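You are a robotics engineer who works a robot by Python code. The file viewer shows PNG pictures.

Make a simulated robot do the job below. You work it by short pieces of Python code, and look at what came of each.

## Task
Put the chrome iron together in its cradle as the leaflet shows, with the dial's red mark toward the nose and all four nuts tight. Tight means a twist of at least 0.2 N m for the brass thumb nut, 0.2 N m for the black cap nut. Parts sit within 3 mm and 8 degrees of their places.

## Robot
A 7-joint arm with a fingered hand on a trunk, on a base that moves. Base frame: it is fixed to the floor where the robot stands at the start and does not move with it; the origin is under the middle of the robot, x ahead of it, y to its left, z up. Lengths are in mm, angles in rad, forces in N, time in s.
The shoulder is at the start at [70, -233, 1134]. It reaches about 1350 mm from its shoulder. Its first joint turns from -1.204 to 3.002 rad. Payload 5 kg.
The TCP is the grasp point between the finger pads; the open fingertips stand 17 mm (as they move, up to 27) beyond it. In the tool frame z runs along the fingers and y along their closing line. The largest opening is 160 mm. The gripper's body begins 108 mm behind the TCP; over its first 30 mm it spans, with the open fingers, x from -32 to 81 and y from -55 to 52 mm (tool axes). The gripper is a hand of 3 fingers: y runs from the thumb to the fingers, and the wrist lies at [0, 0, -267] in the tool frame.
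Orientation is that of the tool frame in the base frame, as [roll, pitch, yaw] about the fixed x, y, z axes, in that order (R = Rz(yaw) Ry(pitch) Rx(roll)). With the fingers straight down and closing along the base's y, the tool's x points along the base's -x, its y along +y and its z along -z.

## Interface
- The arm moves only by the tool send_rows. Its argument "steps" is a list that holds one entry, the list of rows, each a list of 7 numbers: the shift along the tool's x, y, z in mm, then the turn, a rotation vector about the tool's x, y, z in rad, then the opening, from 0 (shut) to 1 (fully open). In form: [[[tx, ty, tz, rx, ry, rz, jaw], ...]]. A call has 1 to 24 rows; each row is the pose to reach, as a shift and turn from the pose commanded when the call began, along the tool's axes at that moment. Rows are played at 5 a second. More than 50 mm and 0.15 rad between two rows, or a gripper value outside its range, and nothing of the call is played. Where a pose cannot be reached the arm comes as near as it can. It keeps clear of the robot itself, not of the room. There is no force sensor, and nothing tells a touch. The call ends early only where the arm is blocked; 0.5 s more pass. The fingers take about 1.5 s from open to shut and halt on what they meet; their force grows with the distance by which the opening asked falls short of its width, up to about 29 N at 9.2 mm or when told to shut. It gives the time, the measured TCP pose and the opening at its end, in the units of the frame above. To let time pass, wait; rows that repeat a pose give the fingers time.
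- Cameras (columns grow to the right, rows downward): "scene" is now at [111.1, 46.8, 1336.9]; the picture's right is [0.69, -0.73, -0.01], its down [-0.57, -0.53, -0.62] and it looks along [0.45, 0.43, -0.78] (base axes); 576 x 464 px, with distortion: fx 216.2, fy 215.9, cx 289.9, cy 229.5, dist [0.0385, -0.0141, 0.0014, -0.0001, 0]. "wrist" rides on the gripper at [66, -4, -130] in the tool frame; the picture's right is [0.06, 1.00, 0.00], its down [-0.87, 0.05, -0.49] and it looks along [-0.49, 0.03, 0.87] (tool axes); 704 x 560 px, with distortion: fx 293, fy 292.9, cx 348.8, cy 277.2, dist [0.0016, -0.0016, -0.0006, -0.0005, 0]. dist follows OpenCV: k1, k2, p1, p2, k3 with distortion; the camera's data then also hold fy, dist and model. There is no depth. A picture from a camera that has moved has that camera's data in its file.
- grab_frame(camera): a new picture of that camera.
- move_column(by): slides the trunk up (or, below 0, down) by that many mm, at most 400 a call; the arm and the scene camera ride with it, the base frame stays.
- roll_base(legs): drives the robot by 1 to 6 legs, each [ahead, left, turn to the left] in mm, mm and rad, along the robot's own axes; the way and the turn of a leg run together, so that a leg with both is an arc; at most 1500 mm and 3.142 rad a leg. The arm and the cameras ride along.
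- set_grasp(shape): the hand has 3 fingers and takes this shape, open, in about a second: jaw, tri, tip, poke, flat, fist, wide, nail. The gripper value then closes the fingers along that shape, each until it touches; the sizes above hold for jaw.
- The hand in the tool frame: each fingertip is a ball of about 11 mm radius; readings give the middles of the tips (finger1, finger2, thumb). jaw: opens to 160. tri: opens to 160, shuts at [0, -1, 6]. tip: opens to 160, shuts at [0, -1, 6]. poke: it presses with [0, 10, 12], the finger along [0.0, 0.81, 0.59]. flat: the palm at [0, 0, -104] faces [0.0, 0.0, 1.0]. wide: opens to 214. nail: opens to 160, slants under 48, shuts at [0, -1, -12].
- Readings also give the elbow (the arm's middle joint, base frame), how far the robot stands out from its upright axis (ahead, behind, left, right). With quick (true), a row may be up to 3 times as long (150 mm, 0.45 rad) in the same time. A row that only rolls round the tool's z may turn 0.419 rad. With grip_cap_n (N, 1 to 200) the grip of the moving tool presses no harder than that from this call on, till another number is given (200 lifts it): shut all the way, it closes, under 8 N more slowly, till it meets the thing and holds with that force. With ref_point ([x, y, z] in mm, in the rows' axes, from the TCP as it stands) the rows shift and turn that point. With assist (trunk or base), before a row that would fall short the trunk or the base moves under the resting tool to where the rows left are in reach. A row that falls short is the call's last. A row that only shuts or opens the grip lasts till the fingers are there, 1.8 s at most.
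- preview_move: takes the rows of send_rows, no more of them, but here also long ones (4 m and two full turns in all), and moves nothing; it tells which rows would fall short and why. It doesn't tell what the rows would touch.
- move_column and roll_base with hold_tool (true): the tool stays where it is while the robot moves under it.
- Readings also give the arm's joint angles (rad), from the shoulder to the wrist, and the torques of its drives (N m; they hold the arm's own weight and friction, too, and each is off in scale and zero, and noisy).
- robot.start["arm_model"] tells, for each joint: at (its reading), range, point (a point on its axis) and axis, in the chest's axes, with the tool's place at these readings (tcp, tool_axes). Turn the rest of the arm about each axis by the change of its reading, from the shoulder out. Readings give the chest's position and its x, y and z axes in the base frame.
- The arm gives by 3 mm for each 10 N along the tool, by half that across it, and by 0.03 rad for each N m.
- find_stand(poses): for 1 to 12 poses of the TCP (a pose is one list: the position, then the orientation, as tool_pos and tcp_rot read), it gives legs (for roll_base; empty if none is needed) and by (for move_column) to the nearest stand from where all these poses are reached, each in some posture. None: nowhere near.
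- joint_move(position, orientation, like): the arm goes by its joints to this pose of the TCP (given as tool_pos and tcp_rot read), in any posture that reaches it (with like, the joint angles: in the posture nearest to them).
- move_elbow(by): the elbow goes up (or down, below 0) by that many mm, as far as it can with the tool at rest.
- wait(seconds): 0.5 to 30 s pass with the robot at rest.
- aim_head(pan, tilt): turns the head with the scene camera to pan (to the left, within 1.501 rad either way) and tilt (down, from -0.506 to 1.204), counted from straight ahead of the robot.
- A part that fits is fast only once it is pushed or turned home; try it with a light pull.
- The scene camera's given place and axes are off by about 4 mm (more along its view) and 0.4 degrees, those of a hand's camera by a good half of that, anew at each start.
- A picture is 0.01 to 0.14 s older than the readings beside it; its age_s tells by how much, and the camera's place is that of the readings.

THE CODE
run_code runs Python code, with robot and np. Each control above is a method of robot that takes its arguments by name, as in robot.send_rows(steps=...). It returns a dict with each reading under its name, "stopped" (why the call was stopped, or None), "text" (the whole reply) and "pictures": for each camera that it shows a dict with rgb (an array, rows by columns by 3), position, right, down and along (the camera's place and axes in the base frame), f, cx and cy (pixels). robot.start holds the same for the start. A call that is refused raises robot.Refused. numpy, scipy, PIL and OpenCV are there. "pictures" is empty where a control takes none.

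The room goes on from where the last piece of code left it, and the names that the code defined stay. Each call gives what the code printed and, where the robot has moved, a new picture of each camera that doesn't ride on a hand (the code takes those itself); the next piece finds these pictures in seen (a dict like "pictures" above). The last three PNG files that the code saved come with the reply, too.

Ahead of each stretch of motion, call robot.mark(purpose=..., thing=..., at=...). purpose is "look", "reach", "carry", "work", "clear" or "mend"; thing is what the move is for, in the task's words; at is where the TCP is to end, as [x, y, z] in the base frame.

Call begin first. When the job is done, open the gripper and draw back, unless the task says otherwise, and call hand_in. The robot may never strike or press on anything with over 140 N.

Request:
begin()

```text
The code runs in /workdir/runs/start0.
clock: 0.0
tool_pos: [788.0, -385.5, 1173.1]
tcp_rot: [3.138, 0.004, -3.141]
opening: 159.9
shape: jaw
fingertips: [[14.6, 90.4, 6.5], [-14.8, 90.2, 6.4], [0.2, -92.0, 4.7]]
joint angles: [-0.595, 2.56, 0.719, 1.499, -1.463, 0.77, 0.611]
joint torques: [44.34, 17.82, 15.9, -10.28, -0.05, 0.04, -0.12]
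elbow: [364.9, -517.0, 1520.3]
trunk travel left (down, up): [-524.0, 416.0]
robot x, y, heading: [0.5, 2.6, 0.001]
stands out: [849.0, 280.0, 280.0, 629.0]
chest position: [3.8, -5.1, 1133.5]
chest axes: [[1.0, 0.0, -0.0041], [0.0, 1.0, 0.0042], [0.0041, -0.0042, 1.0]]
head pan, tilt: [0.756, 0.901]
at 0 s; pictures: scene
```

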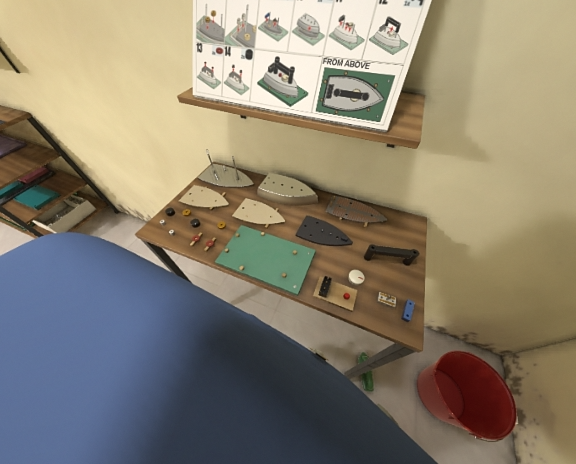

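```python
import numpy as np, cv2, json
from PIL import Image
s=robot.start
print({k:v for k,v in s.items() if k not in('pictures','text')})
p=s['pictures']['scene']
print({k:v for k,v in p.items() if k!='rgb'})
def save(img,name,scale=1,crop=None):
    if crop is not None:
        x0,y0,x1,y1=crop; img=img[y0:y1,x0:x1]
    if scale!=1:
        img=cv2.resize(img,None,fx=scale,fy=scale,interpolation=cv2.INTER_CUBIC)
    Image.fromarray(img).save(name)
save(p['rgb'],'a.png',4,(130,130,440,360))
save(p['rgb'],'b.png',4,(180,0,440,140))
w=robot.grab_frame(camera='wrist')
print(w.keys())
print({k:v for k,v in w['pictures']['wrist'].items() if k!='rgb'})
save(w['pictures']['wrist']['rgb'],'c.png',1)
```

```text
{'stopped': None, 'clock': 0.0, 'tool_pos': [788.0, -385.5, 1173.1], 'tcp_rot': [3.138, 0.004, -3.141], 'opening': 159.9, 'shape': 'jaw', 'fingertips': [[14.6, 90.4, 6.5], [-14.8, 90.2, 6.4], [0.2, -92.0, 4.7]], 'joint angles': [-0.595, 2.56, 0.719, 1.499, -1.463, 0.77, 0.611], 'joint torques': [44.34, 17.82, 15.9, -10.28, -0.05, 0.04, -0.12], 'elbow': [364.9, -517.0, 1520.3], 'trunk travel left (down, up)': [-524.0, 416.0], 'robot x, y, heading': [0.5, 2.6, 0.001], 'stands out': [849.0, 280.0, 280.0, 629.0], 'chest position': [3.8, -5.1, 1133.5], 'chest axes': [[1.0, 0.0, -0.0041], [0.0, 1.0, 0.0042], [0.0041, -0.0042, 1.0]], 'head pan, tilt': [0.756, 0.901], 'arm_model': {'at': [-0.59481, 2.55987, 0.7182, 1.49906, -1.46224, 0.76899, 0.61174], 'range': [[-1.15192, 2.96706], [-0.40143, 2.56563], [-2.56563, 2.56563], [0.03491, 2.51327], [-1.46608, 1.46608], [-2.00713, 2.00713], [-3.00197, 3.00197]], 'point': [[65.3, -140.5, 1.4], [65.3, -228.5, 1.8], [143.7, -320.6, 119.1], [357.8, -514.7, 388.2], [737.0, -321.0, 384.5], [775.4, -375.0, 317.5], [776.0, -375.3, 262.5]],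 'axis': [[0.0, -1.0, 0.0042], [-0.8305, 0.0023, 0.557], [0.4654, -0.5466, 0.6962], [-0.3161, 0.6321, 0.7075], [0.4049, -0.5845, 0.7031], [0.8187, 0.5742, 0.0059], [0.011, -0.0054, -0.9999]], 'slides': [False, False, False, False, False, False, False], 'tcp': [778.4, -376.4, 50.8], 'tool_axes': [[-0.9999, 0.0001, -0.011], [0.0001, 1.0, -0.0054], [0.011, -0.0054, -0.9999]]}}
{'position': array([ 111.1,   46.8, 1336.9]), 'right': array([ 0.686 , -0.7276, -0.0059]), 'down': array([-0.5725, -0.5348, -0.6215]), 'along': array([ 0.449 ,  0.4297, -0.7834]), 'f': 216.2, 'cx': 289.9, 'cy': 229.5, 'fy': 215.9, 'dist': array([ 0.0385, -0.0141,  0.0014, -0.0001,  0.    ]), 'model': 'radial', 'age_s': 0.078}
dict_keys(['stopped', 'text', 'taken', 'pictures'])
{'position': array([ 722.5, -391.6, 1301.9]), 'right': array([-0.061 ,  0.9982,  0.0041]), 'down': array([0.8684, 0.0511, 0.4932]), 'along': array([ 0.4921,  0.0336, -0.8699]), 'f': 293.0, 'cx': 348.8, 'cy': 277.2, 'fy': 292.9, 'dist': array([ 0.0016, -0.0016, -0.0006, -0.0005,  0.    ]), 'model': 'radial', 'age_s': 0.078}
at 0 s; pictures: a.png, b.png, c.png
```

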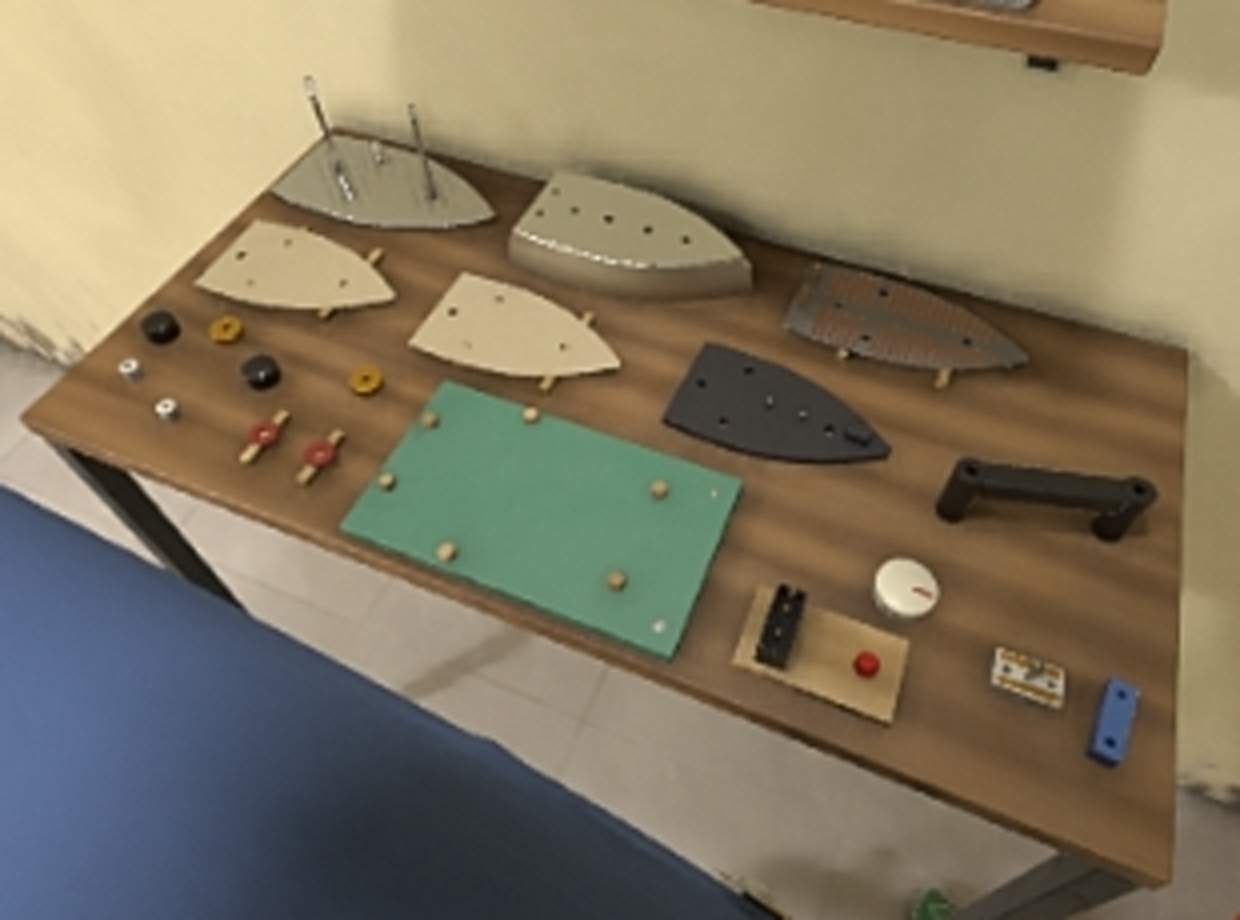

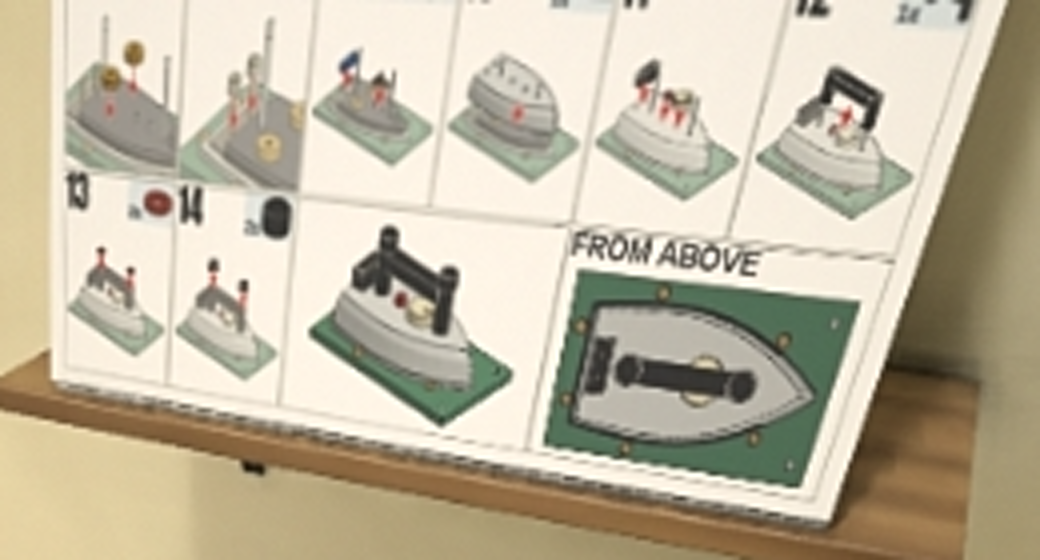

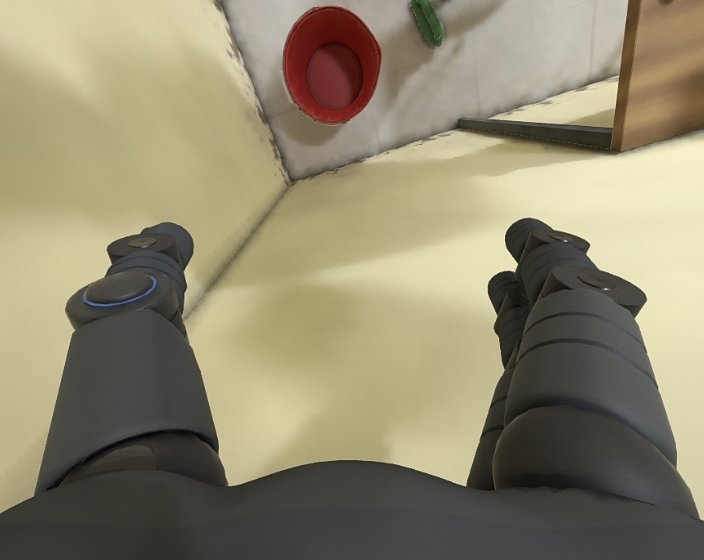

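```python
P0=s['pictures']['scene']
robot.mark(purpose='look',thing='leaflet',at=[788,-385,1173])
r=robot.aim_head(pan=0.60,tilt=0.15)
print(r['text'])
P1=robot.grab_frame(camera='scene')['pictures']['scene']
print({k:v for k,v in P1.items() if k!='rgb'})
save(P1['rgb'],'a.png',2)
```

```text
clock: 1.5
tool_pos: [788.0, -385.2, 1173.4]
tcp_rot: [3.138, 0.002, -3.141]
opening: 159.9
shape: jaw
fingertips: [[14.6, 90.4, 6.5], [-14.8, 90.2, 6.4], [0.2, -92.0, 4.7]]
joint angles: [-0.595, 2.56, 0.717, 1.497, -1.463, 0.771, 0.611]
joint torques: [44.44, 18.68, 15.17, -9.41, -0.06, -0.04, -0.16]
elbow: [364.9, -517.0, 1520.3]
trunk travel left (down, up): [-524.0, 416.0]
robot x, y, heading: [0.5, 2.6, 0.001]
stands out: [849.0, 280.0, 280.0, 629.0]
chest position: [3.8, -5.1, 1133.5]
chest axes: [[1.0, 0.0, -0.0041], [0.0, 1.0, 0.0042], [0.0041, -0.0042, 1.0]]
head pan, tilt: [0.599, 0.152]
{'position': array([ 133.4,   47.1, 1403.7]), 'right': array([ 0.5641, -0.8257, -0.0058]), 'down': array([-0.1286, -0.081 , -0.9884]), 'along': array([ 0.8156,  0.5583, -0.1519]), 'f': 216.2, 'cx': 289.9, 'cy': 229.5, 'fy': 215.9, 'dist': array([ 0.0385, -0.0141,  0.0014, -0.0001,  0.    ]), 'model': 'radial', 'age_s': 0.085}
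at 2 s; pictures: scene, a.png
```

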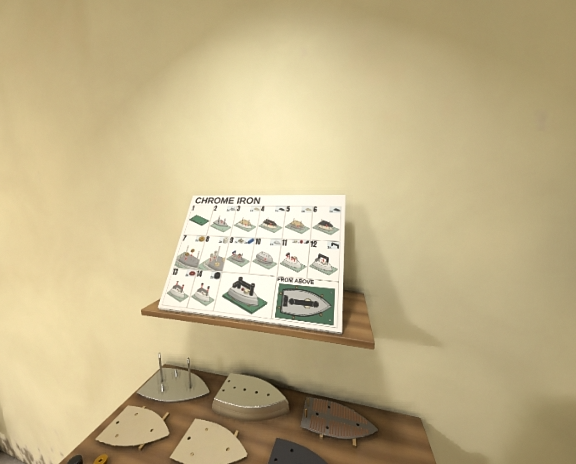

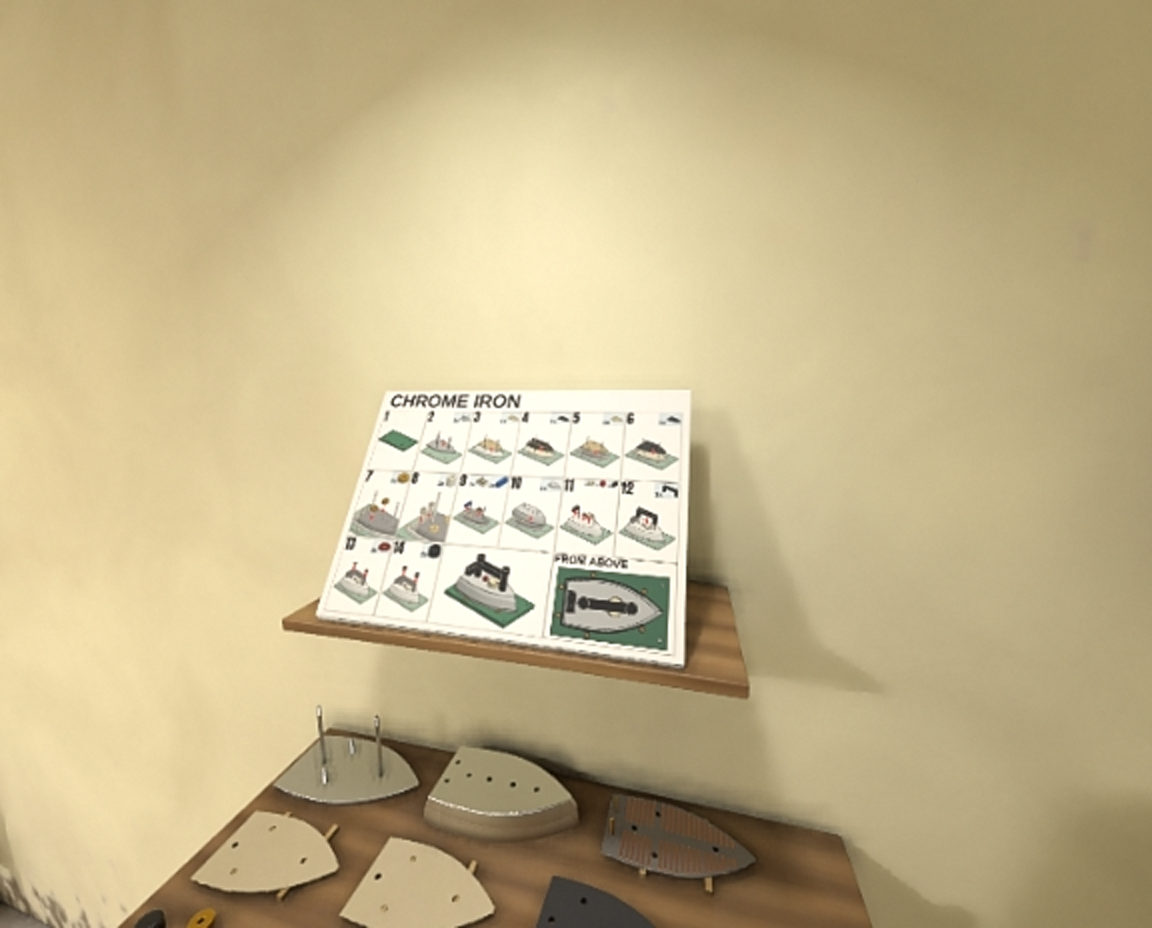

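```python
from scipy.spatial.transform import Rotation as Rot
from scipy.optimize import least_squares
np.set_printoptions(precision=3,suppress=True,linewidth=150)
def Kof(p): return np.array([[p['f'],0,p['cx']],[0,p['fy'],p['cy']],[0,0,1.]])
def Rof(p):
    R=np.array([p['right'],p['down'],p['along']],float).T
    u,_,v=np.linalg.svd(R); return u@v
def ray(p,uv):
    uv=np.array(uv,float).reshape(-1,1,2)
    n=cv2.undistortPoints(uv,Kof(p),np.array(p['dist'],float)).reshape(-1,2)
    d=np.c_[n,np.ones(len(n))]@Rof(p).T
    return d/np.linalg.norm(d,axis=1,keepdims=True)
def onz(p,uv,z):
    d=ray(p,uv); o=np.array(p['position'],float)
    r=o+d*((z-o[2])/d[:,2:3]); return r[0] if len(r)==1 else r
def proj(p,X):
    X=np.array(X,float).reshape(-1,3)
    c=(X-np.array(p['position']))@Rof(p)
    r=cv2.projectPoints(c,np.zeros(3),np.zeros(3),Kof(p),np.array(p['dist'],float))[0].reshape(-1,2)
    return r[0] if len(r)==1 else r
def tri(obs):
    A=np.zeros((3,3));b=np.zeros(3)
    for p,uv in obs:
        d=ray(p,uv)[0];M=np.eye(3)-np.outer(d,d);A+=M;b+=M@np.array(p['position'])
    X=np.linalg.solve(A,b)
    return X,[np.round(proj(p,X)-uv,1) for p,uv in obs]
W0=w['pictures']['wrist']
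print('table far right',tri([(P0,(130+1187/4,130+350/4)),(W0,(611,152))]))
print('table far right',tri([(P0,(130+1187/4,130+350/4)),(P1,(420,417.5))]))
print('shelf fr',tri([(P0,(180+968/4,140.)),(P1,(374,343))]))
for z in (700,750,800):
    print(z,onz(P0,[(130+1187/4,130+350/4),(130+1170/4,130+878/4),(130+22/4,130+415/4),(130+335/4,130+128/4)],z))
save(P0['rgb'],'a.png',2)
save(P1['rgb'],'b.png',6,(150,190,360,340))
```

```text
table far right (array([758.009,  44.854, 793.846]), [array([0.4, 2.4]), array([4.2, 3.1])])
table far right (array([796.436,  50.582, 769.806]), [array([-0.1, -0.1]), array([0.1, 0.1])])
shelf fr (array([ 515.188,  125.286, 1140.516]), [array([-0.5, -0.2]), array([0.5, 0.2])])
700 [[ 880.794   50.66   700.   ]
 [ 422.542 -122.11   700.   ]
 [  75.707  796.693  700.   ]
 [ 530.156  967.607  700.   ]]
750 [[ 820.369   50.357  750.   ]
 [ 398.092 -108.85   750.   ]
 [  78.485  737.822  750.   ]
 [ 497.258  895.319  750.   ]]
800 [[759.944  50.054 800.   ]
 [373.642 -95.589 800.   ]
 [ 81.264 678.952 800.   ]
 [464.36  823.031 800.   ]]
at 2 s; pictures: a.png, b.png
```

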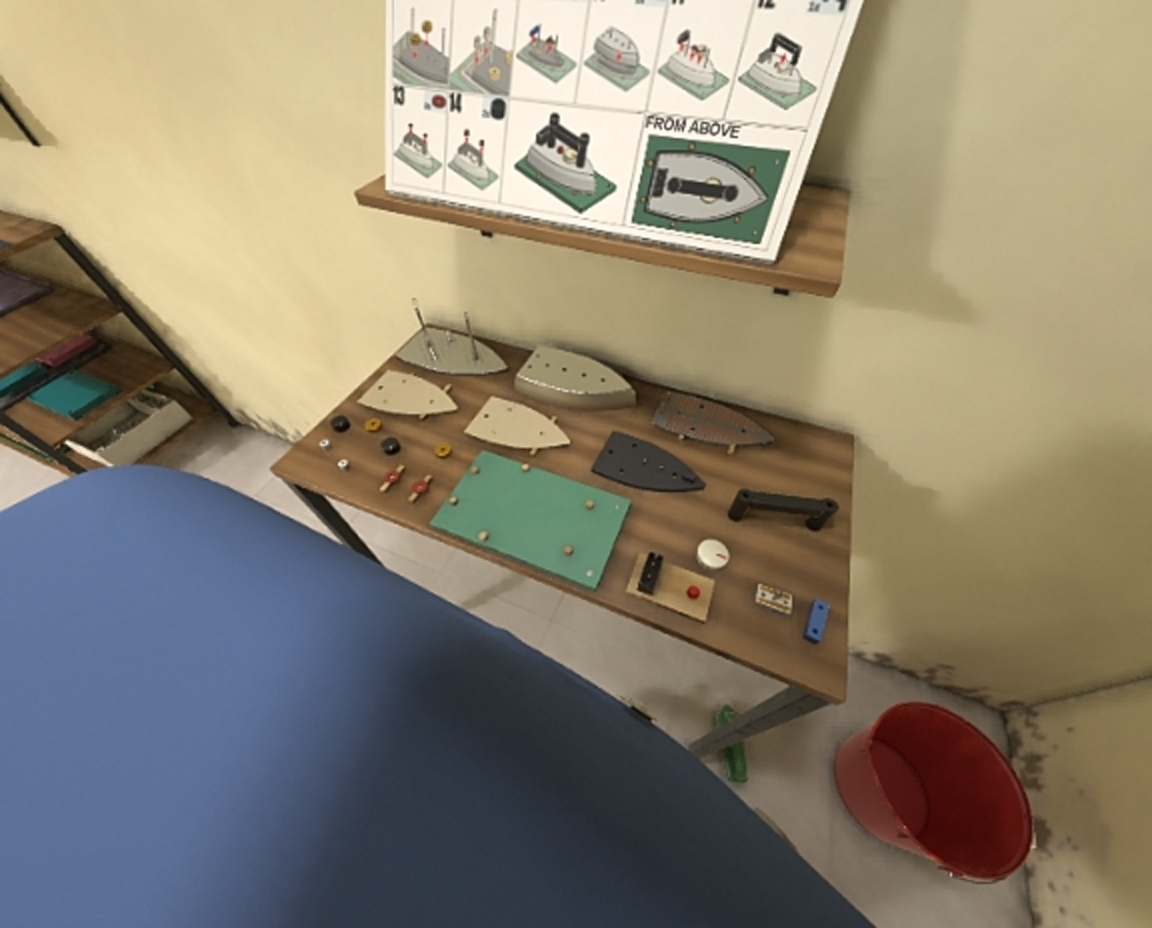

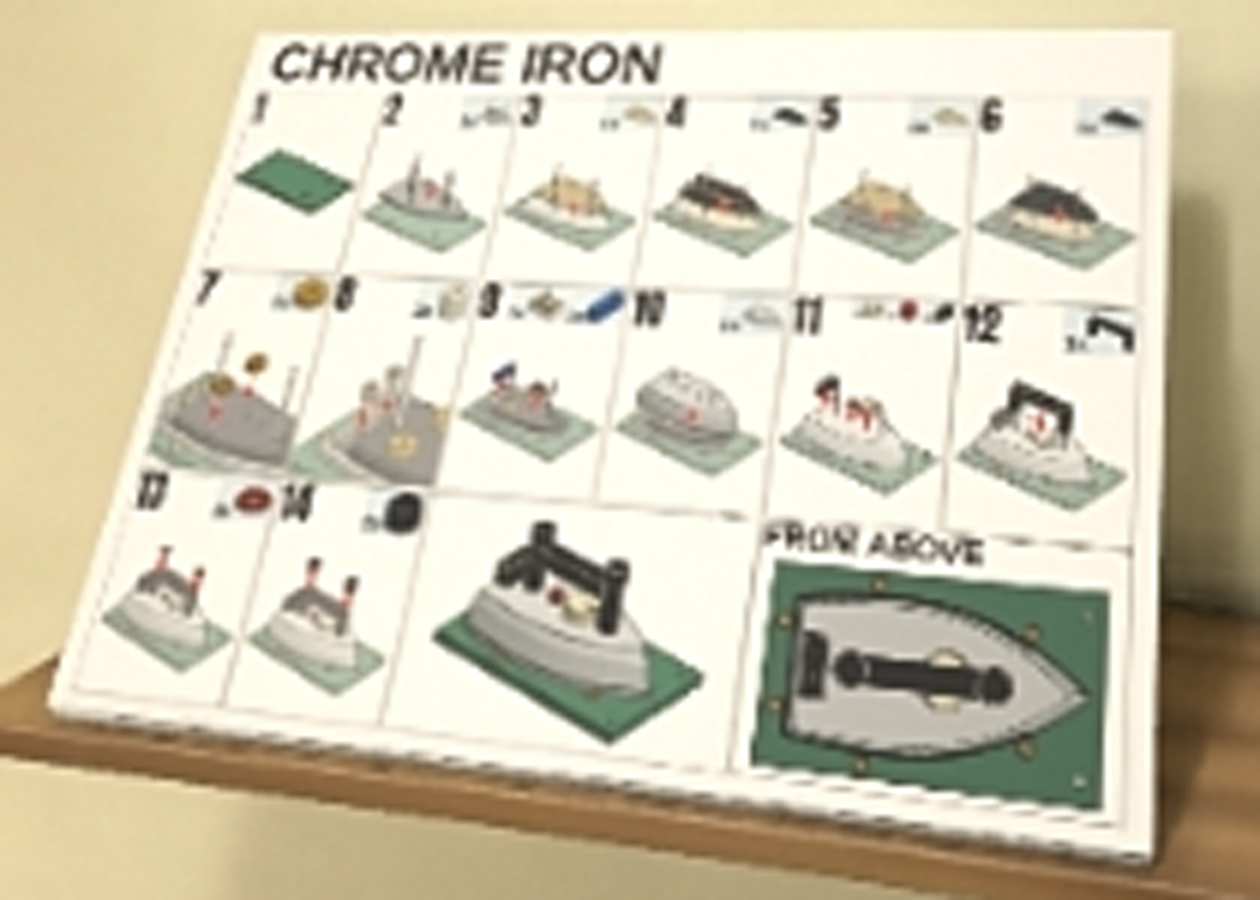

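```python
fl=onz(P0,np.array([(240,425),(290,444),(855,655),(930,682),(1008,708)])/2,0); print(fl)
print('wrist floor', onz(W0,[(290,183),(460,126),(618,76),(222,10)],0))
print('shelf FR',tri([(P0,(837/2,286/2)),(P1,(748/2,686/2))]))
print('shelf BR',tri([(P0,(851/2,190/2)),(P1,(729/2,588/2))]))
print('shelf FL',tri([(P0,(356/2,193/2)),(P1,(283/2,621/2))]))
print('leaf BR',tri([(P0,(775/2,260/2)),(P1,(685/2,664/2))]))
print('leaf BL',tri([(P0,(387/2,189/2)),(P1,(317/2,616/2))]))
print('table BL',tri([(P0,(427/2,324/2)),(P1,(330/2,730/2))]))
save(P0['rgb'],'a.png',8,(380,70,450,160))
save(P1['rgb'],'b.png',8,(330,280,400,360))
```

```text
[[  45.664 1938.113    0.   ]
 [ 138.741 1685.834    0.   ]
 [ 894.27  -283.35     0.   ]
 [ 965.631 -456.903    0.   ]
 [1040.06  -624.541    0.   ]]
wrist floor [[1007.527 -622.924    0.   ]
 [ 747.015   56.096    0.   ]
 [ 549.228  599.247    0.   ]
 [ 454.278 -828.981    0.   ]]
shelf FR (array([ 549.183,  133.628, 1117.018]), [array([0.2, 0.1]), array([-0.2, -0.1])])
shelf BR (array([ 715.853,  199.024, 1135.716]), [array([0.4, 0.1]), array([-0.3, -0.1])])
shelf FL (array([ 345.269,  637.095, 1125.377]), [array([-0.3, -0.1]), array([0.3, 0. ])])
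leaf BR (array([ 526.554,  189.229, 1131.398]), [array([0.1, 0. ]), array([-0.1, -0. ])])
leaf BL (array([ 365.822,  596.166, 1134.467]), [array([-0.2, -0. ]), array([0.2, 0. ])])
table BL (array([483.766, 866.606, 770.004]), [array([0.2, 0. ]), array([-0.2,  0. ])])
at 2 s; pictures: a.png, b.png
```

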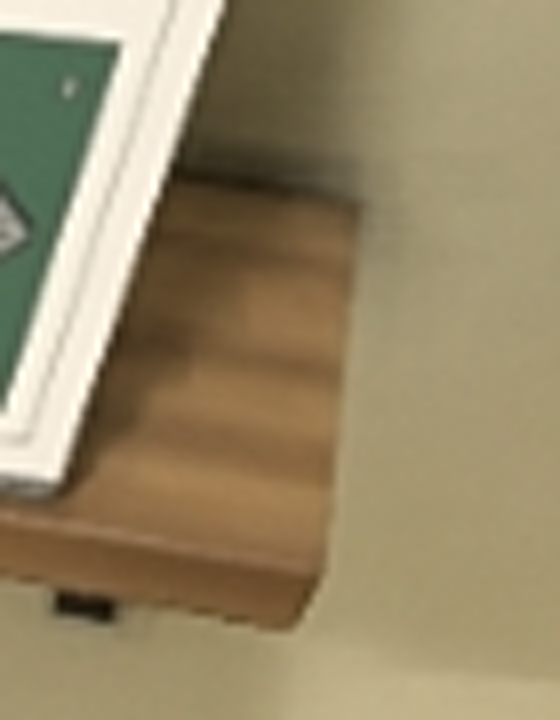

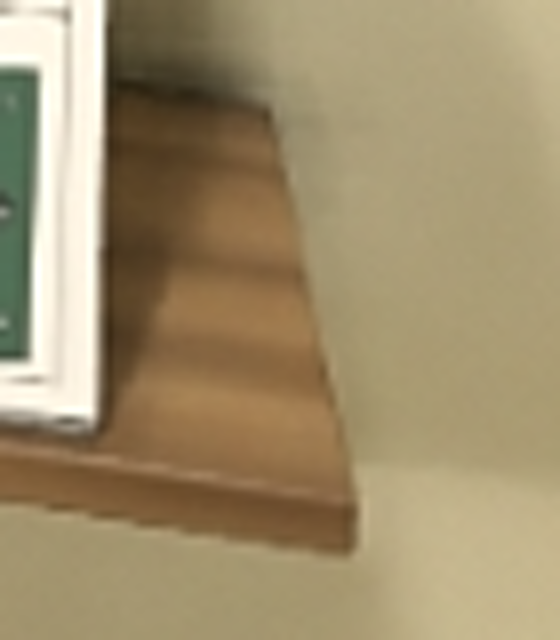

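```python
AM=s['arm_model']
A_at=np.array(AM['at']);A_pt=np.array(AM['point']);A_ax=np.array(AM['axis']);A_ax/=np.linalg.norm(A_ax,axis=1,keepdims=True)
A_rng=np.array(AM['range']);A_tcp=np.array(AM['tcp']);A_R=np.array(AM['tool_axes']).T
def fk(q):
    R=np.eye(3);t=np.zeros(3);pts=[];axs=[]
    for i in range(7):
        pts.append(R@A_pt[i]+t);axs.append(R@A_ax[i])
        Ri=Rot.from_rotvec(A_ax[i]*(q[i]-A_at[i])).as_matrix()
        t=t+R@(A_pt[i]-Ri@A_pt[i]);R=R@Ri
    return R@A_tcp+t,R@A_R,np.array(pts),np.array(axs)
print(fk(np.zeros(7)))
a=0.365
def T2(X):
    X=np.array(X,float);c,s_=np.cos(a),np.sin(a)
    return np.stack([X[...,0]*c+X[...,1]*s_,-X[...,0]*s_+X[...,1]*c,X[...,2]],-1)
def B2(X):
    X=np.array(X,float);c,s_=np.cos(a),np.sin(a)
    return np.stack([X[...,0]*c-X[...,1]*s_,X[...,0]*s_+X[...,1]*c,X[...,2]],-1)
def px(u,v): return (130+(u+.5)/4-.5,130+(v+.5)/4-.5)
items={'tabNR':(1170,878,770),'tabNL':(22,415,770),'tabFL':(335,128,770),'tabFR':(1187,350,770),
'cr1':(443,380,778),'cr2':(742,478,778),'cr3':(673,652,778),'cr4':(341,524,778),
'sole nose':(495,213,778),'sole heelL':(272,188,778),'sole heelR':(335,138,778),
'cover nose':(752,262,810),'cover h1':(513,228,810),'cover h2':(556,172,810),
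'elem nose':(1029,358,780),'elem h1':(783,323,780),'elem h2':(815,262,780),
'mica1 nose':(396,295,778),'mica1 h1':(195,285,778),'mica1 h2':(256,220,778),
'mica2 nose':(621,365,778),'mica2 h1':(409,344,778),'mica2 h2':(463,273,778),
'press nose':(890,450,778),'press h1':(664,418,778),'press h2':(706,343,778),
'handle1':(970,466,830),'handle2':(1140,488,830),'dial':(907,585,785),'lamp':(867,662,790),'plug':(782,620,795),'thermo':(1029,675,780),'blue':(1116,718,785),
'cap1':(160,324,785),'cap2':(261,369,785),'nut1':(226,327,778),'nut2':(366,379,778),'bead1':(128,366,782),'bead2':(166,406,782),'wash1':(264,434,778),'wash2':(321,453,778)}
for k,(u,v,z) in items.items(): print(k,T2(onz(P0,px(u,v),z)).round(0))
for uv in [(387/2,391/2),(690/2,391/2)]:
    d=ray(P1,uv)[0];o=P1['position'];dn=T2(d);on=T2(o);print(on+dn*(735-on[0])/dn[0])
print(T2(fl))
```

```text
(array([   70.738,  -234.228, -1344.844]), array([[ 0.   ,  1.   ,  0.004],
       [ 1.   ,  0.   , -0.004],
       [-0.004,  0.004, -1.   ]]), array([[   65.3  ,  -140.5  ,     1.4  ],
       [   65.283,  -228.5  ,     1.795],
       [   65.949,  -229.191,  -166.691],
       [  105.246,  -230.866,  -559.605],
       [   69.23 ,  -232.609,  -983.899],
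       [   69.605,  -233.041, -1078.129],
       [   69.83 ,  -233.266, -1133.132]]), array([[ 0.   , -1.   ,  0.004],
       [-1.   , -0.   , -0.004],
       [ 0.004, -0.004, -1.   ],
       [ 0.   , -1.   ,  0.004],
       [-1.   , -0.   , -0.004],
       [-0.   , -1.   ,  0.004],
       [ 0.004, -0.004, -1.   ]]))
tabNR [ 326. -235.  770.]
tabNL [330. 641. 770.]
tabFL [763. 640. 770.]
tabFR [ 763. -236.  770.]
cr1 [486. 338. 778.]
cr2 [487.  75. 778.]
cr3 [338.  74. 778.]
cr4 [337. 337. 778.]
sole nose [694. 401. 778.]
sole heelL [642. 629. 778.]
sole heelR [739. 620. 778.]
cover nose [687. 135. 810.]
cover h1 [648. 353. 810.]
cover h2 [738. 352. 810.]
elem nose [ 693. -111.  780.]
elem h1 [655.  92. 780.]
elem h2 [741.  87. 780.]
mica1 nose [558. 429. 778.]
mica1 h1 [499. 606. 778.]
mica1 h2 [595. 613. 778.]
mica2 nose [557. 206. 778.]
mica2 h1 [510. 386. 778.]
mica2 h2 [606. 388. 778.]
press nose [556. -24. 778.]
press h1 [518. 152. 778.]
press h2 [608. 148. 778.]
handle1 [523. -76. 830.]
handle2 [ 548. -184.  830.]
dial [442. -59. 785.]
lamp [375. -45. 790.]
plug [379.  13. 795.]
thermo [ 412. -145.  780.]
blue [ 402. -196.  785.]
cap1 [444. 594. 785.]
cap2 [435. 481. 785.]
nut1 [467. 546. 778.]
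nut2 [463. 399. 778.]
bead1 [398. 588. 782.]
bead2 [375. 529. 782.]
wash1 [384. 441. 778.]
wash2 [385. 388. 778.]
[ 735.     444.381 1407.38 ]
[ 735.     -10.523 1404.827]
[[ 734.464 1794.137    0.   ]
 [ 731.359 1525.254    0.   ]
 [ 734.217 -583.893    0.   ]
 [ 738.928 -771.486    0.   ]
 [ 748.615 -954.647    0.   ]]
at 2 s; pictures: none, as the robot has not moved
```

```python
def Rdown(psi):  # tool z down, tool y at angle psi from the n axis (table axes)
    y=np.array([np.cos(psi),np.sin(psi),0]);z=np.array([0,0,-1.]);return np.c_[np.cross(y,z),y,z]
def ik(p,R,q0,extra=None,wreg=0.0):
    def f(q):
        t,Rt,pts,ax=fk(q)
        r=[(t-p),200*Rot.from_matrix(R.T@Rt).as_rotvec(),wreg*(q-q0)]
        if extra: r.append(extra(q,pts))
        return np.concatenate(r)
    o=least_squares(f,np.clip(q0,A_rng[:,0]+.031,A_rng[:,1]-.031),bounds=(A_rng[:,0]+.03,A_rng[:,1]-.03),max_nfev=60)
    return o.x,np.linalg.norm(o.fun[:6])
qd=np.array([0.5,0.3,0.0,1.2,0,-1.4,0.])
print(fk(qd)[0],fk(qd)[1],fk(qd)[2])
for (bn,bl,bz) in [(-130,360,1134),(-130,360,1300),(-130,360,1450),(-60,400,1450)]:
    print('stand',bn,bl,bz)
    ch=np.array([bn,bl,bz])
    for name,p in [('cover',(690,270,800)),('elem',(690,10,790)),('sole',(690,530,790)),('cradle',(412,206,790)),('cradleH',(412,206,940)),('bead',(380,590,780)),('blue',(400,-196,785))]:
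        out=[]
        for q2 in (0.1,0.5,0.9,1.3):
            q,e=ik(np.array(p)-ch,Rdown(0),np.array([0.5,q2,0,1.5,0,-1.4,0]),extra=lambda q,pts:np.array([(q[1]-q2)*5]))
            pts=fk(q)[2]+ch
            if e<1: out.append(f"q{np.round(q,1)} elb{pts[3].round(0)} j5z{pts[4,2]:.0f}")
        print(name,*out,sep='\n   ')
```

```text
[ 945.636 -540.413 -652.504] [[ 0.143  0.95   0.278]
 [ 0.954 -0.057 -0.293]
 [-0.263  0.307 -0.915]] [[  65.3   -140.5      1.4  ]
 [  65.273 -228.5      1.784]
 [ 143.004 -278.868 -138.962]
 [ 357.387 -396.356 -449.067]
 [ 778.722 -452.008 -422.502]
 [ 871.377 -462.075 -408.601]
 [ 886.686 -478.211 -458.908]]
stand -130 360 1134
cover
elem
sole
cradle
cradleH
bead
blue
stand -130 360 1300
cover
elem
sole
cradle
cradleH
bead
blue
stand -130 360 1450
cover
   q[ 0.5  0.1 -0.6  1.3  1.1 -2.  -0.6] elb[251. 103. 987.] j5z1029
   q[ 0.5  0.1 -0.6  1.3  1.1 -2.  -0.6] elb[251. 103. 987.] j5z1029
   q[ 0.5  0.1 -0.6  1.3  1.1 -2.  -0.6] elb[251. 103. 987.] j5z1029
   q[ 0.5  0.1 -0.6  1.3  1.1 -2.  -0.6] elb[251. 103. 987.] j5z1029
elem
   q[ 0.4  0.1  0.1  1.4  0.3 -1.9 -0.4] elb[188.  71. 952.] j5z1030
   q[ 0.5  0.3 -0.3  1.3  1.2 -2.  -1. ] elb[224.  -3. 988.] j5z1019
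   q[ 0.5  0.3 -0.3  1.3  1.2 -2.  -1. ] elb[224.  -3. 988.] j5z1019
   q[ 0.5  0.3 -0.3  1.3  1.2 -2.  -1. ] elb[224.  -3. 988.] j5z1019
sole
   q[ 0.5 -0.2 -0.5  1.1  0.5 -1.8  0.1] elb[ 244.  287. 1007.] j5z1039
   q[ 0.5 -0.2 -0.5  1.1  0.5 -1.8  0.1] elb[ 244.  287. 1007.] j5z1039
   q[ 0.5 -0.2 -0.5  1.1  0.5 -1.8  0.1] elb[ 244.  287. 1007.] j5z1039
   q[ 0.5 -0.2 -0.5  1.1  0.5 -1.8  0.1] elb[ 244.  287. 1007.] j5z1039
cradle
   q[-0.1  0.1 -0.3  2.1  0.2 -2.   0.1] elb[-63.  83. 891.] j5z1020
   q[-0.1  0.1 -0.3  2.1  0.3 -2.   0. ] elb[-57.  64. 893.] j5z1019
   q[-0.   0.2 -0.3  2.1  0.3 -2.   0. ] elb[-54.  56. 894.] j5z1019
cradleH
bead
   q[ 0.3 -0.  -1.1  1.7  0.8 -2.   0.4] elb[131. 178. 926.] j5z1009
   q[ 0.3 -0.  -1.1  1.7  0.8 -2.   0.4] elb[132. 178. 926.] j5z1009
   q[ 0.3 -0.  -1.1  1.7  0.8 -2.   0.4] elb[132. 177. 926.] j5z1009
   q[ 0.3 -0.  -1.1  1.7  0.8 -2.   0.4] elb[132. 177. 926.] j5z1009
blue
   q[ 0.   0.1  0.5  1.9  0.2 -2.  -0.7] elb[-25.  55. 896.] j5z1016
   q[-0.   0.2  0.4  1.9  0.5 -2.  -0.9] elb[-45.   3. 904.] j5z1014
   q[-0.   0.2  0.4  1.9  0.5 -2.  -0.9] elb[-46.   2. 904.] j5z1014
   q[-0.   0.2  0.4  1.9  0.5 -2.  -0.9] elb[-46.   0. 905.] j5z1014
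stand -60 400 1450
cover
   q[ 0.3  0.1 -0.4  1.6  0.6 -2.  -0.2] elb[223. 128. 935.] j5z1031
   q[ 0.4  0.1 -0.5  1.6  0.7 -2.  -0.3] elb[233. 113. 941.] j5z1029
   q[ 0.4  0.1 -0.5  1.6  0.7 -2.  -0.3] elb[233. 113. 941.] j5z1029
   q[ 0.4  0.1 -0.5  1.6  0.7 -2.  -0.3] elb[234. 112. 941.] j5z1029
elem
   q[ 0.3  0.1  0.2  1.6  0.2 -1.9 -0.3] elb[197. 107. 927.] j5z1026
   q[ 0.3  0.3 -0.2  1.5  0.9 -2.  -0.8] elb[212.  21. 950.] j5z1019
   q[ 0.3  0.3 -0.2  1.5  0.9 -2.  -0.8] elb[212.  21. 951.] j5z1019
   q[ 0.3  0.3 -0.2  1.5  0.9 -2.  -0.8] elb[212.  21. 951.] j5z1019
sole
   q[ 0.6 -0.1 -0.9  1.3  1.2 -2.  -0.4] elb[325. 245. 994.] j5z1019
   q[ 0.6 -0.1 -0.9  1.3  1.2 -2.  -0.4] elb[325. 245. 994.] j5z1019
   q[ 0.6 -0.1 -0.9  1.3  1.2 -2.  -0.4] elb[325. 245. 994.] j5z1019
   q[ 0.6 -0.1 -0.9  1.3  1.2 -2.  -0.4] elb[325. 245. 994.] j5z1019
cradle
   q[-0.2  0.1 -0.2  2.2  0.2 -2.   0. ] elb[-74. 119. 897.] j5z1021
   q[-0.2  0.3 -0.4  2.2  0.5 -2.  -0.1] elb[-42.  29. 909.] j5z1019
   q[-0.2  0.3 -0.4  2.2  0.6 -2.  -0.1] elb[-39.  23. 911.] j5z1019
   q[-0.1  0.3 -0.4  2.2  0.6 -2.  -0.1] elb[-37.  17. 912.] j5z1019
cradleH
bead
   q[ 0.2  0.1 -1.1  1.9  0.6 -2.   0.5] elb[143. 166. 906.] j5z1009
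   q[ 0.2  0.1 -1.1  1.9  0.6 -2.   0.5] elb[143. 166. 906.] j5z1009
   q[ 0.2  0.1 -1.1  1.9  0.6 -2.   0.5] elb[144. 165. 906.] j5z1009
   q[ 0.2  0.1 -1.1  1.9  0.6 -2.   0.5] elb[144. 165. 906.] j5z1009
blue
   q[-0.1  0.1  0.6  1.9  0.3 -2.  -0.9] elb[  2.  92. 895.] j5z1015
   q[-0.1  0.2  0.5  1.9  0.5 -2.  -1. ] elb[-13.  65. 899.] j5z1014
   q[-0.1  0.2  0.5  1.9  0.5 -2.  -1. ] elb[-14.  63. 900.] j5z1014
   q[-0.1  0.2  0.5  1.9  0.5 -2.  -1. ] elb[-15.  61. 900.] j5z1014
at 2 s; pictures: none, as the robot has not moved
```

```python
robot.mark(purpose='look',thing='wrist clearance under the shelf',at=[788,-385,1173])
r=robot.aim_head(pan=-0.62,tilt=0.10)
P2=robot.grab_frame(camera='scene')['pictures']['scene']
def chestT(r): return np.array(r['chest position']),np.array(r['chest axes']).T
def armpts(r):
    c,Rc=chestT(r);t,R,pts,ax=fk(np.array(r['joint angles']));return pts@Rc.T+c,t@Rc.T+c,ax@Rc.T
pts,t,ax=armpts(r);print(pts,t,r['tool_pos'],r['elbow'])
def draw(p,scale,crop,marks=(),lines=(),name='a.png',col=(255,0,0)):
    x0,y0,x1,y1=crop
    im=cv2.resize(p['rgb'][y0:y1,x0:x1],None,fx=scale,fy=scale,interpolation=cv2.INTER_CUBIC)
    f=lambda uv:tuple(np.round(((np.array(uv)-[x0,y0])+.5)*scale-.5).astype(int).tolist())
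    for X in marks: cv2.circle(im,f(proj(p,X)),3,col,1,cv2.LINE_AA)
    for L in lines:
        uv=proj(p,L)
        for i in range(len(uv)-1): cv2.line(im,f(uv[i]),f(uv[i+1]),col,1,cv2.LINE_AA)
    Image.fromarray(im).save(name)
draw(P2,4,(180,80,480,380),marks=list(pts[3:])+[t],lines=[np.vstack([pts[3:],t])])
print(np.linalg.norm(pts-P2['position'],axis=1))
```

```text
[[  69.106 -145.706 1134.042]
 [  69.107 -233.708 1134.073]
 [ 148.017 -326.282 1250.659]
 [ 363.3   -521.496 1518.014]
 [ 742.916 -328.624 1513.738]
 [ 780.893 -382.47  1446.372]
 [ 781.204 -382.468 1391.367]] [ 782.493 -382.405 1179.651] [788.0, -385.2, 1173.5] [364.9, -517.0, 1520.3]
[293.789 330.312 309.632 527.808 675.832 725.753 725.206]
at 3 s; pictures: scene, a.png
```

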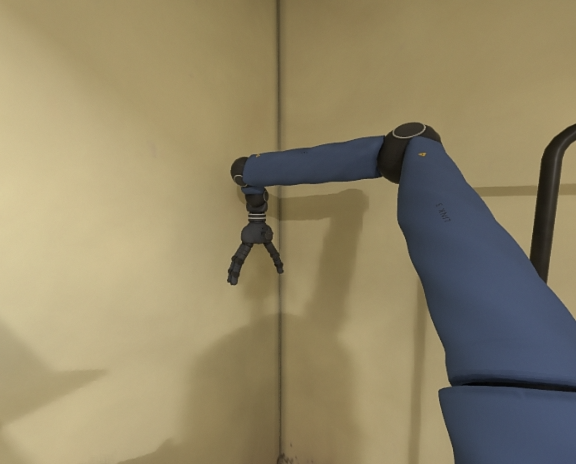

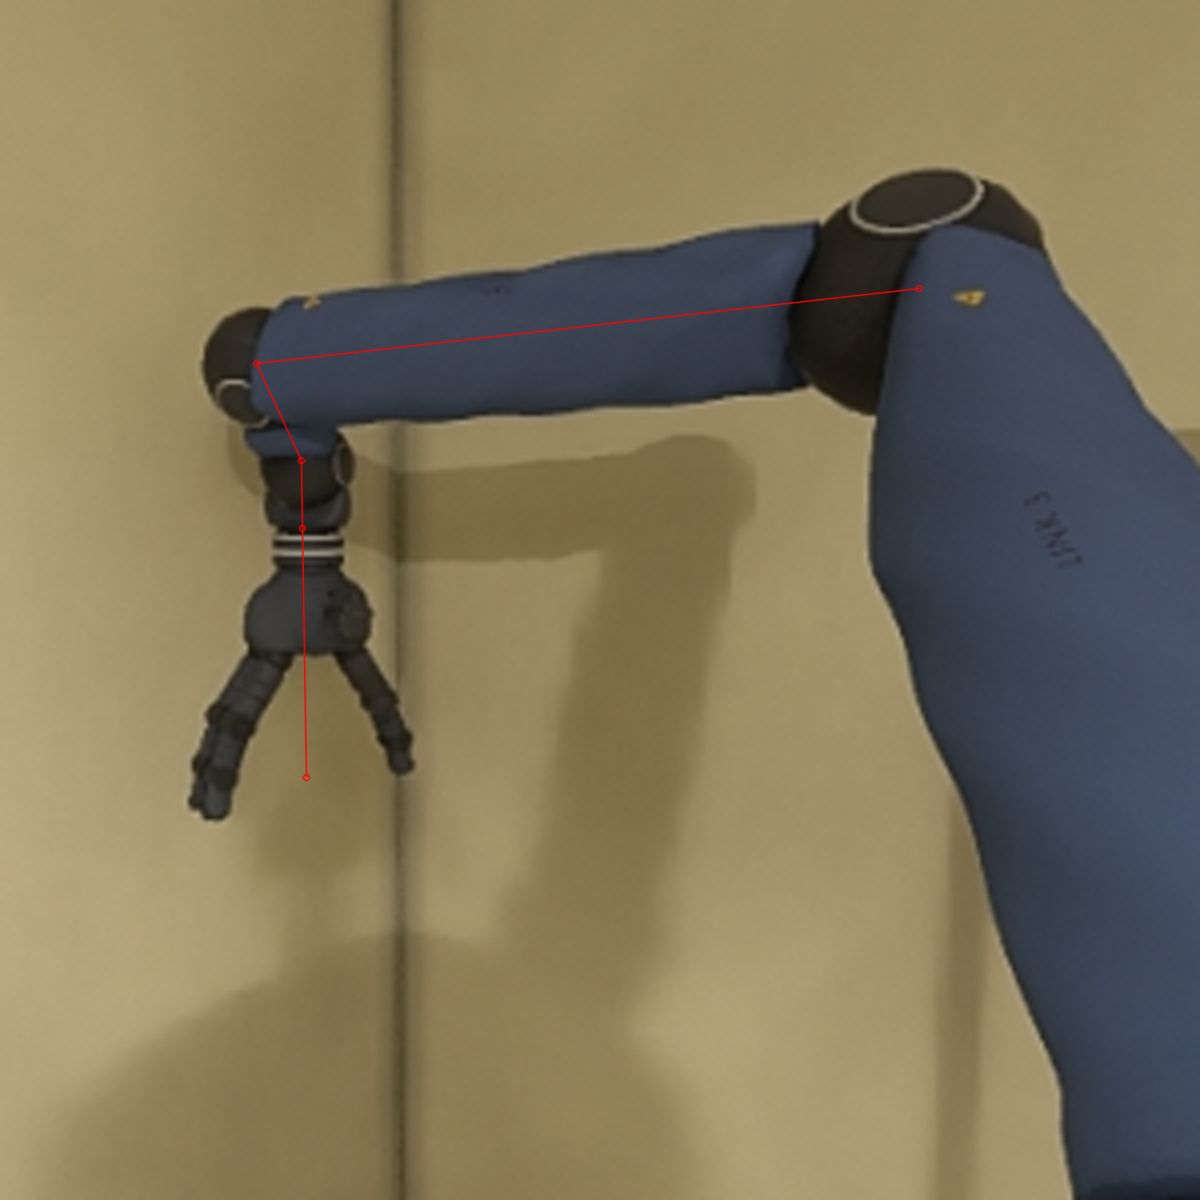

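```python
robot.mark(purpose='look',thing='floor beside the table',at=[788,-385,1173])
r=robot.aim_head(pan=1.5,tilt=0.55)
P3=robot.grab_frame(camera='scene')['pictures']['scene']
c=B2([-270,380,0]);th=np.linspace(0,2*np.pi,40)
circ=c+np.c_[300*np.cos(th),300*np.sin(th),0*th]
draw(P3,2,(0,0,576,464),lines=[circ])
print(c)
```

```text
[-387.854  258.591    0.   ]
at 6 s; pictures: scene, a.png
```

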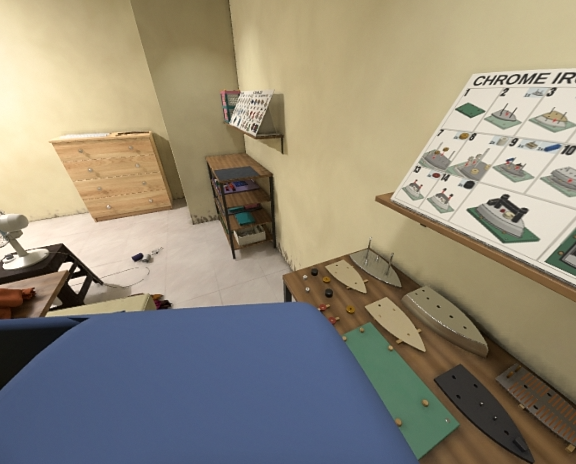

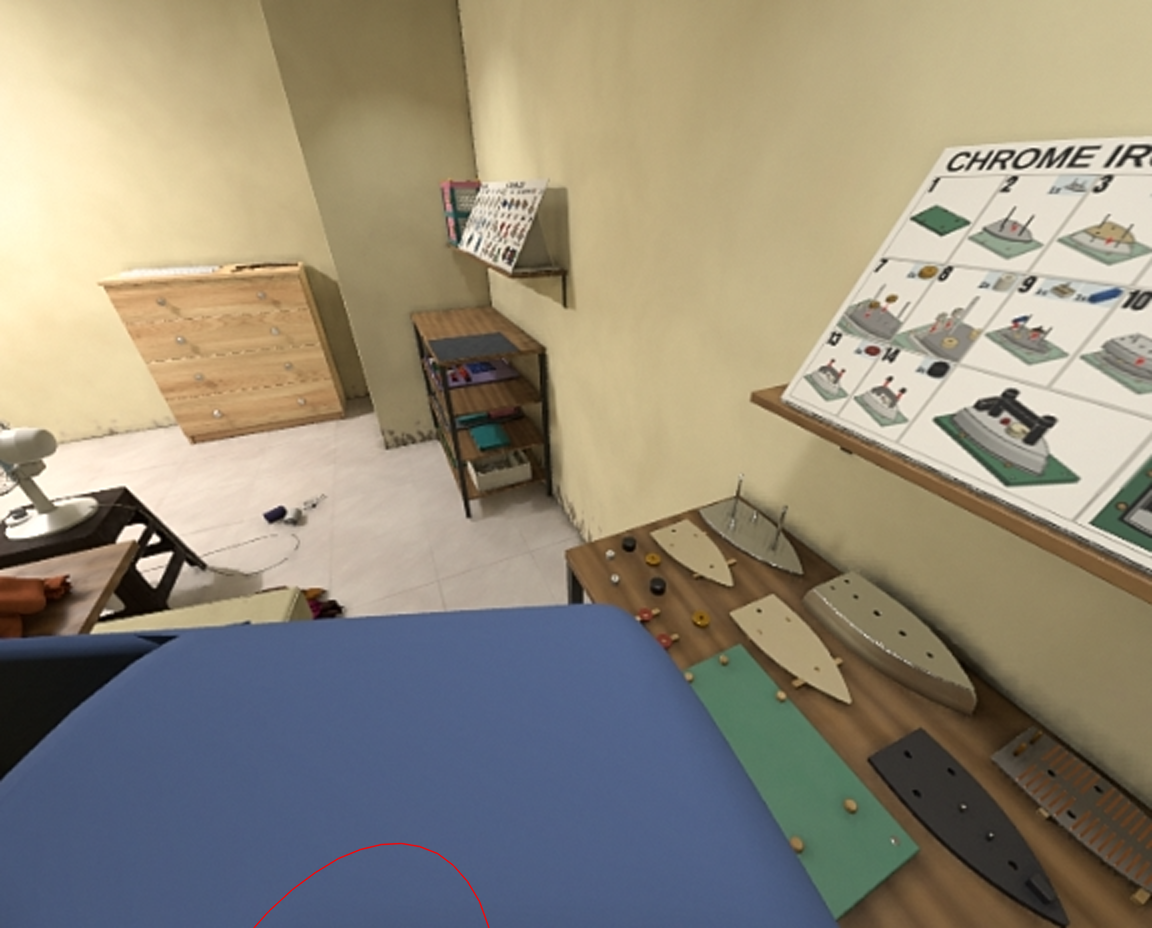

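```python
for nm,uv in [('wood corner',(137/2,541/2)),('wood edge',(88/2,633/2)),('box corner',(298/2,587/2)),('box e',(312/2,618/2)),('box l',(100/2,622/2)),('stool foot',(207/2,568/2)),('cloth',(340/2,610/2))]:
    print(nm,[T2(onz(P3,uv,z)).round(0).tolist() for z in (0,300,450,750)])
X,e=tri([(P0,(356/2,193/2)),(P1,(283/2,621/2)),(P3,(751/2,393/2))]);print(T2(X),e)
X,e=tri([(P0,(387/2,189/2)),(P1,(317/2,616/2)),(P3,(782/2,399/2))]);print(T2(X),e)
save(P3['rgb'],'a.png',5,(0,200,220,340))
save(P3['rgb'],'b.png',6,(370,60,576,290))
```

```text
wood corner [[-1106.0, 2316.0, 0.0], [-844.0, 1820.0, 300.0], [-713.0, 1573.0, 450.0], [-451.0, 1077.0, 750.0]]
wood edge [[-1090.0, 1765.0, 0.0], [-831.0, 1390.0, 300.0], [-702.0, 1203.0, 450.0], [-443.0, 828.0, 750.0]]
box corner [[-424.0, 1682.0, 0.0], [-312.0, 1325.0, 300.0], [-256.0, 1147.0, 450.0], [-143.0, 790.0, 750.0]]
box e [[-365.0, 1486.0, 0.0], [-265.0, 1172.0, 300.0], [-216.0, 1016.0, 450.0], [-116.0, 702.0, 750.0]]
box l [[-1071.0, 1809.0, 0.0], [-816.0, 1424.0, 300.0], [-689.0, 1232.0, 450.0], [-435.0, 848.0, 750.0]]
stool foot [[-779.0, 1971.0, 0.0], [-588.0, 1551.0, 300.0], [-493.0, 1341.0, 450.0], [-303.0, 921.0, 750.0]]
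cloth [[-271.0, 1481.0, 0.0], [-192.0, 1168.0, 300.0], [-153.0, 1012.0, 450.0], [-74.0, 700.0, 750.0]]
[ 561.155  485.209 1119.229] [array([-0.6,  0.2]), array([ 0.2, -0.6]), array([0.3, 0.4])]
[ 558.749  430.8   1132.27 ] [array([-0.3,  0.1]), array([ 0.1, -0.2]), array([0.1, 0.2])]
at 6 s; pictures: a.png, b.png
```

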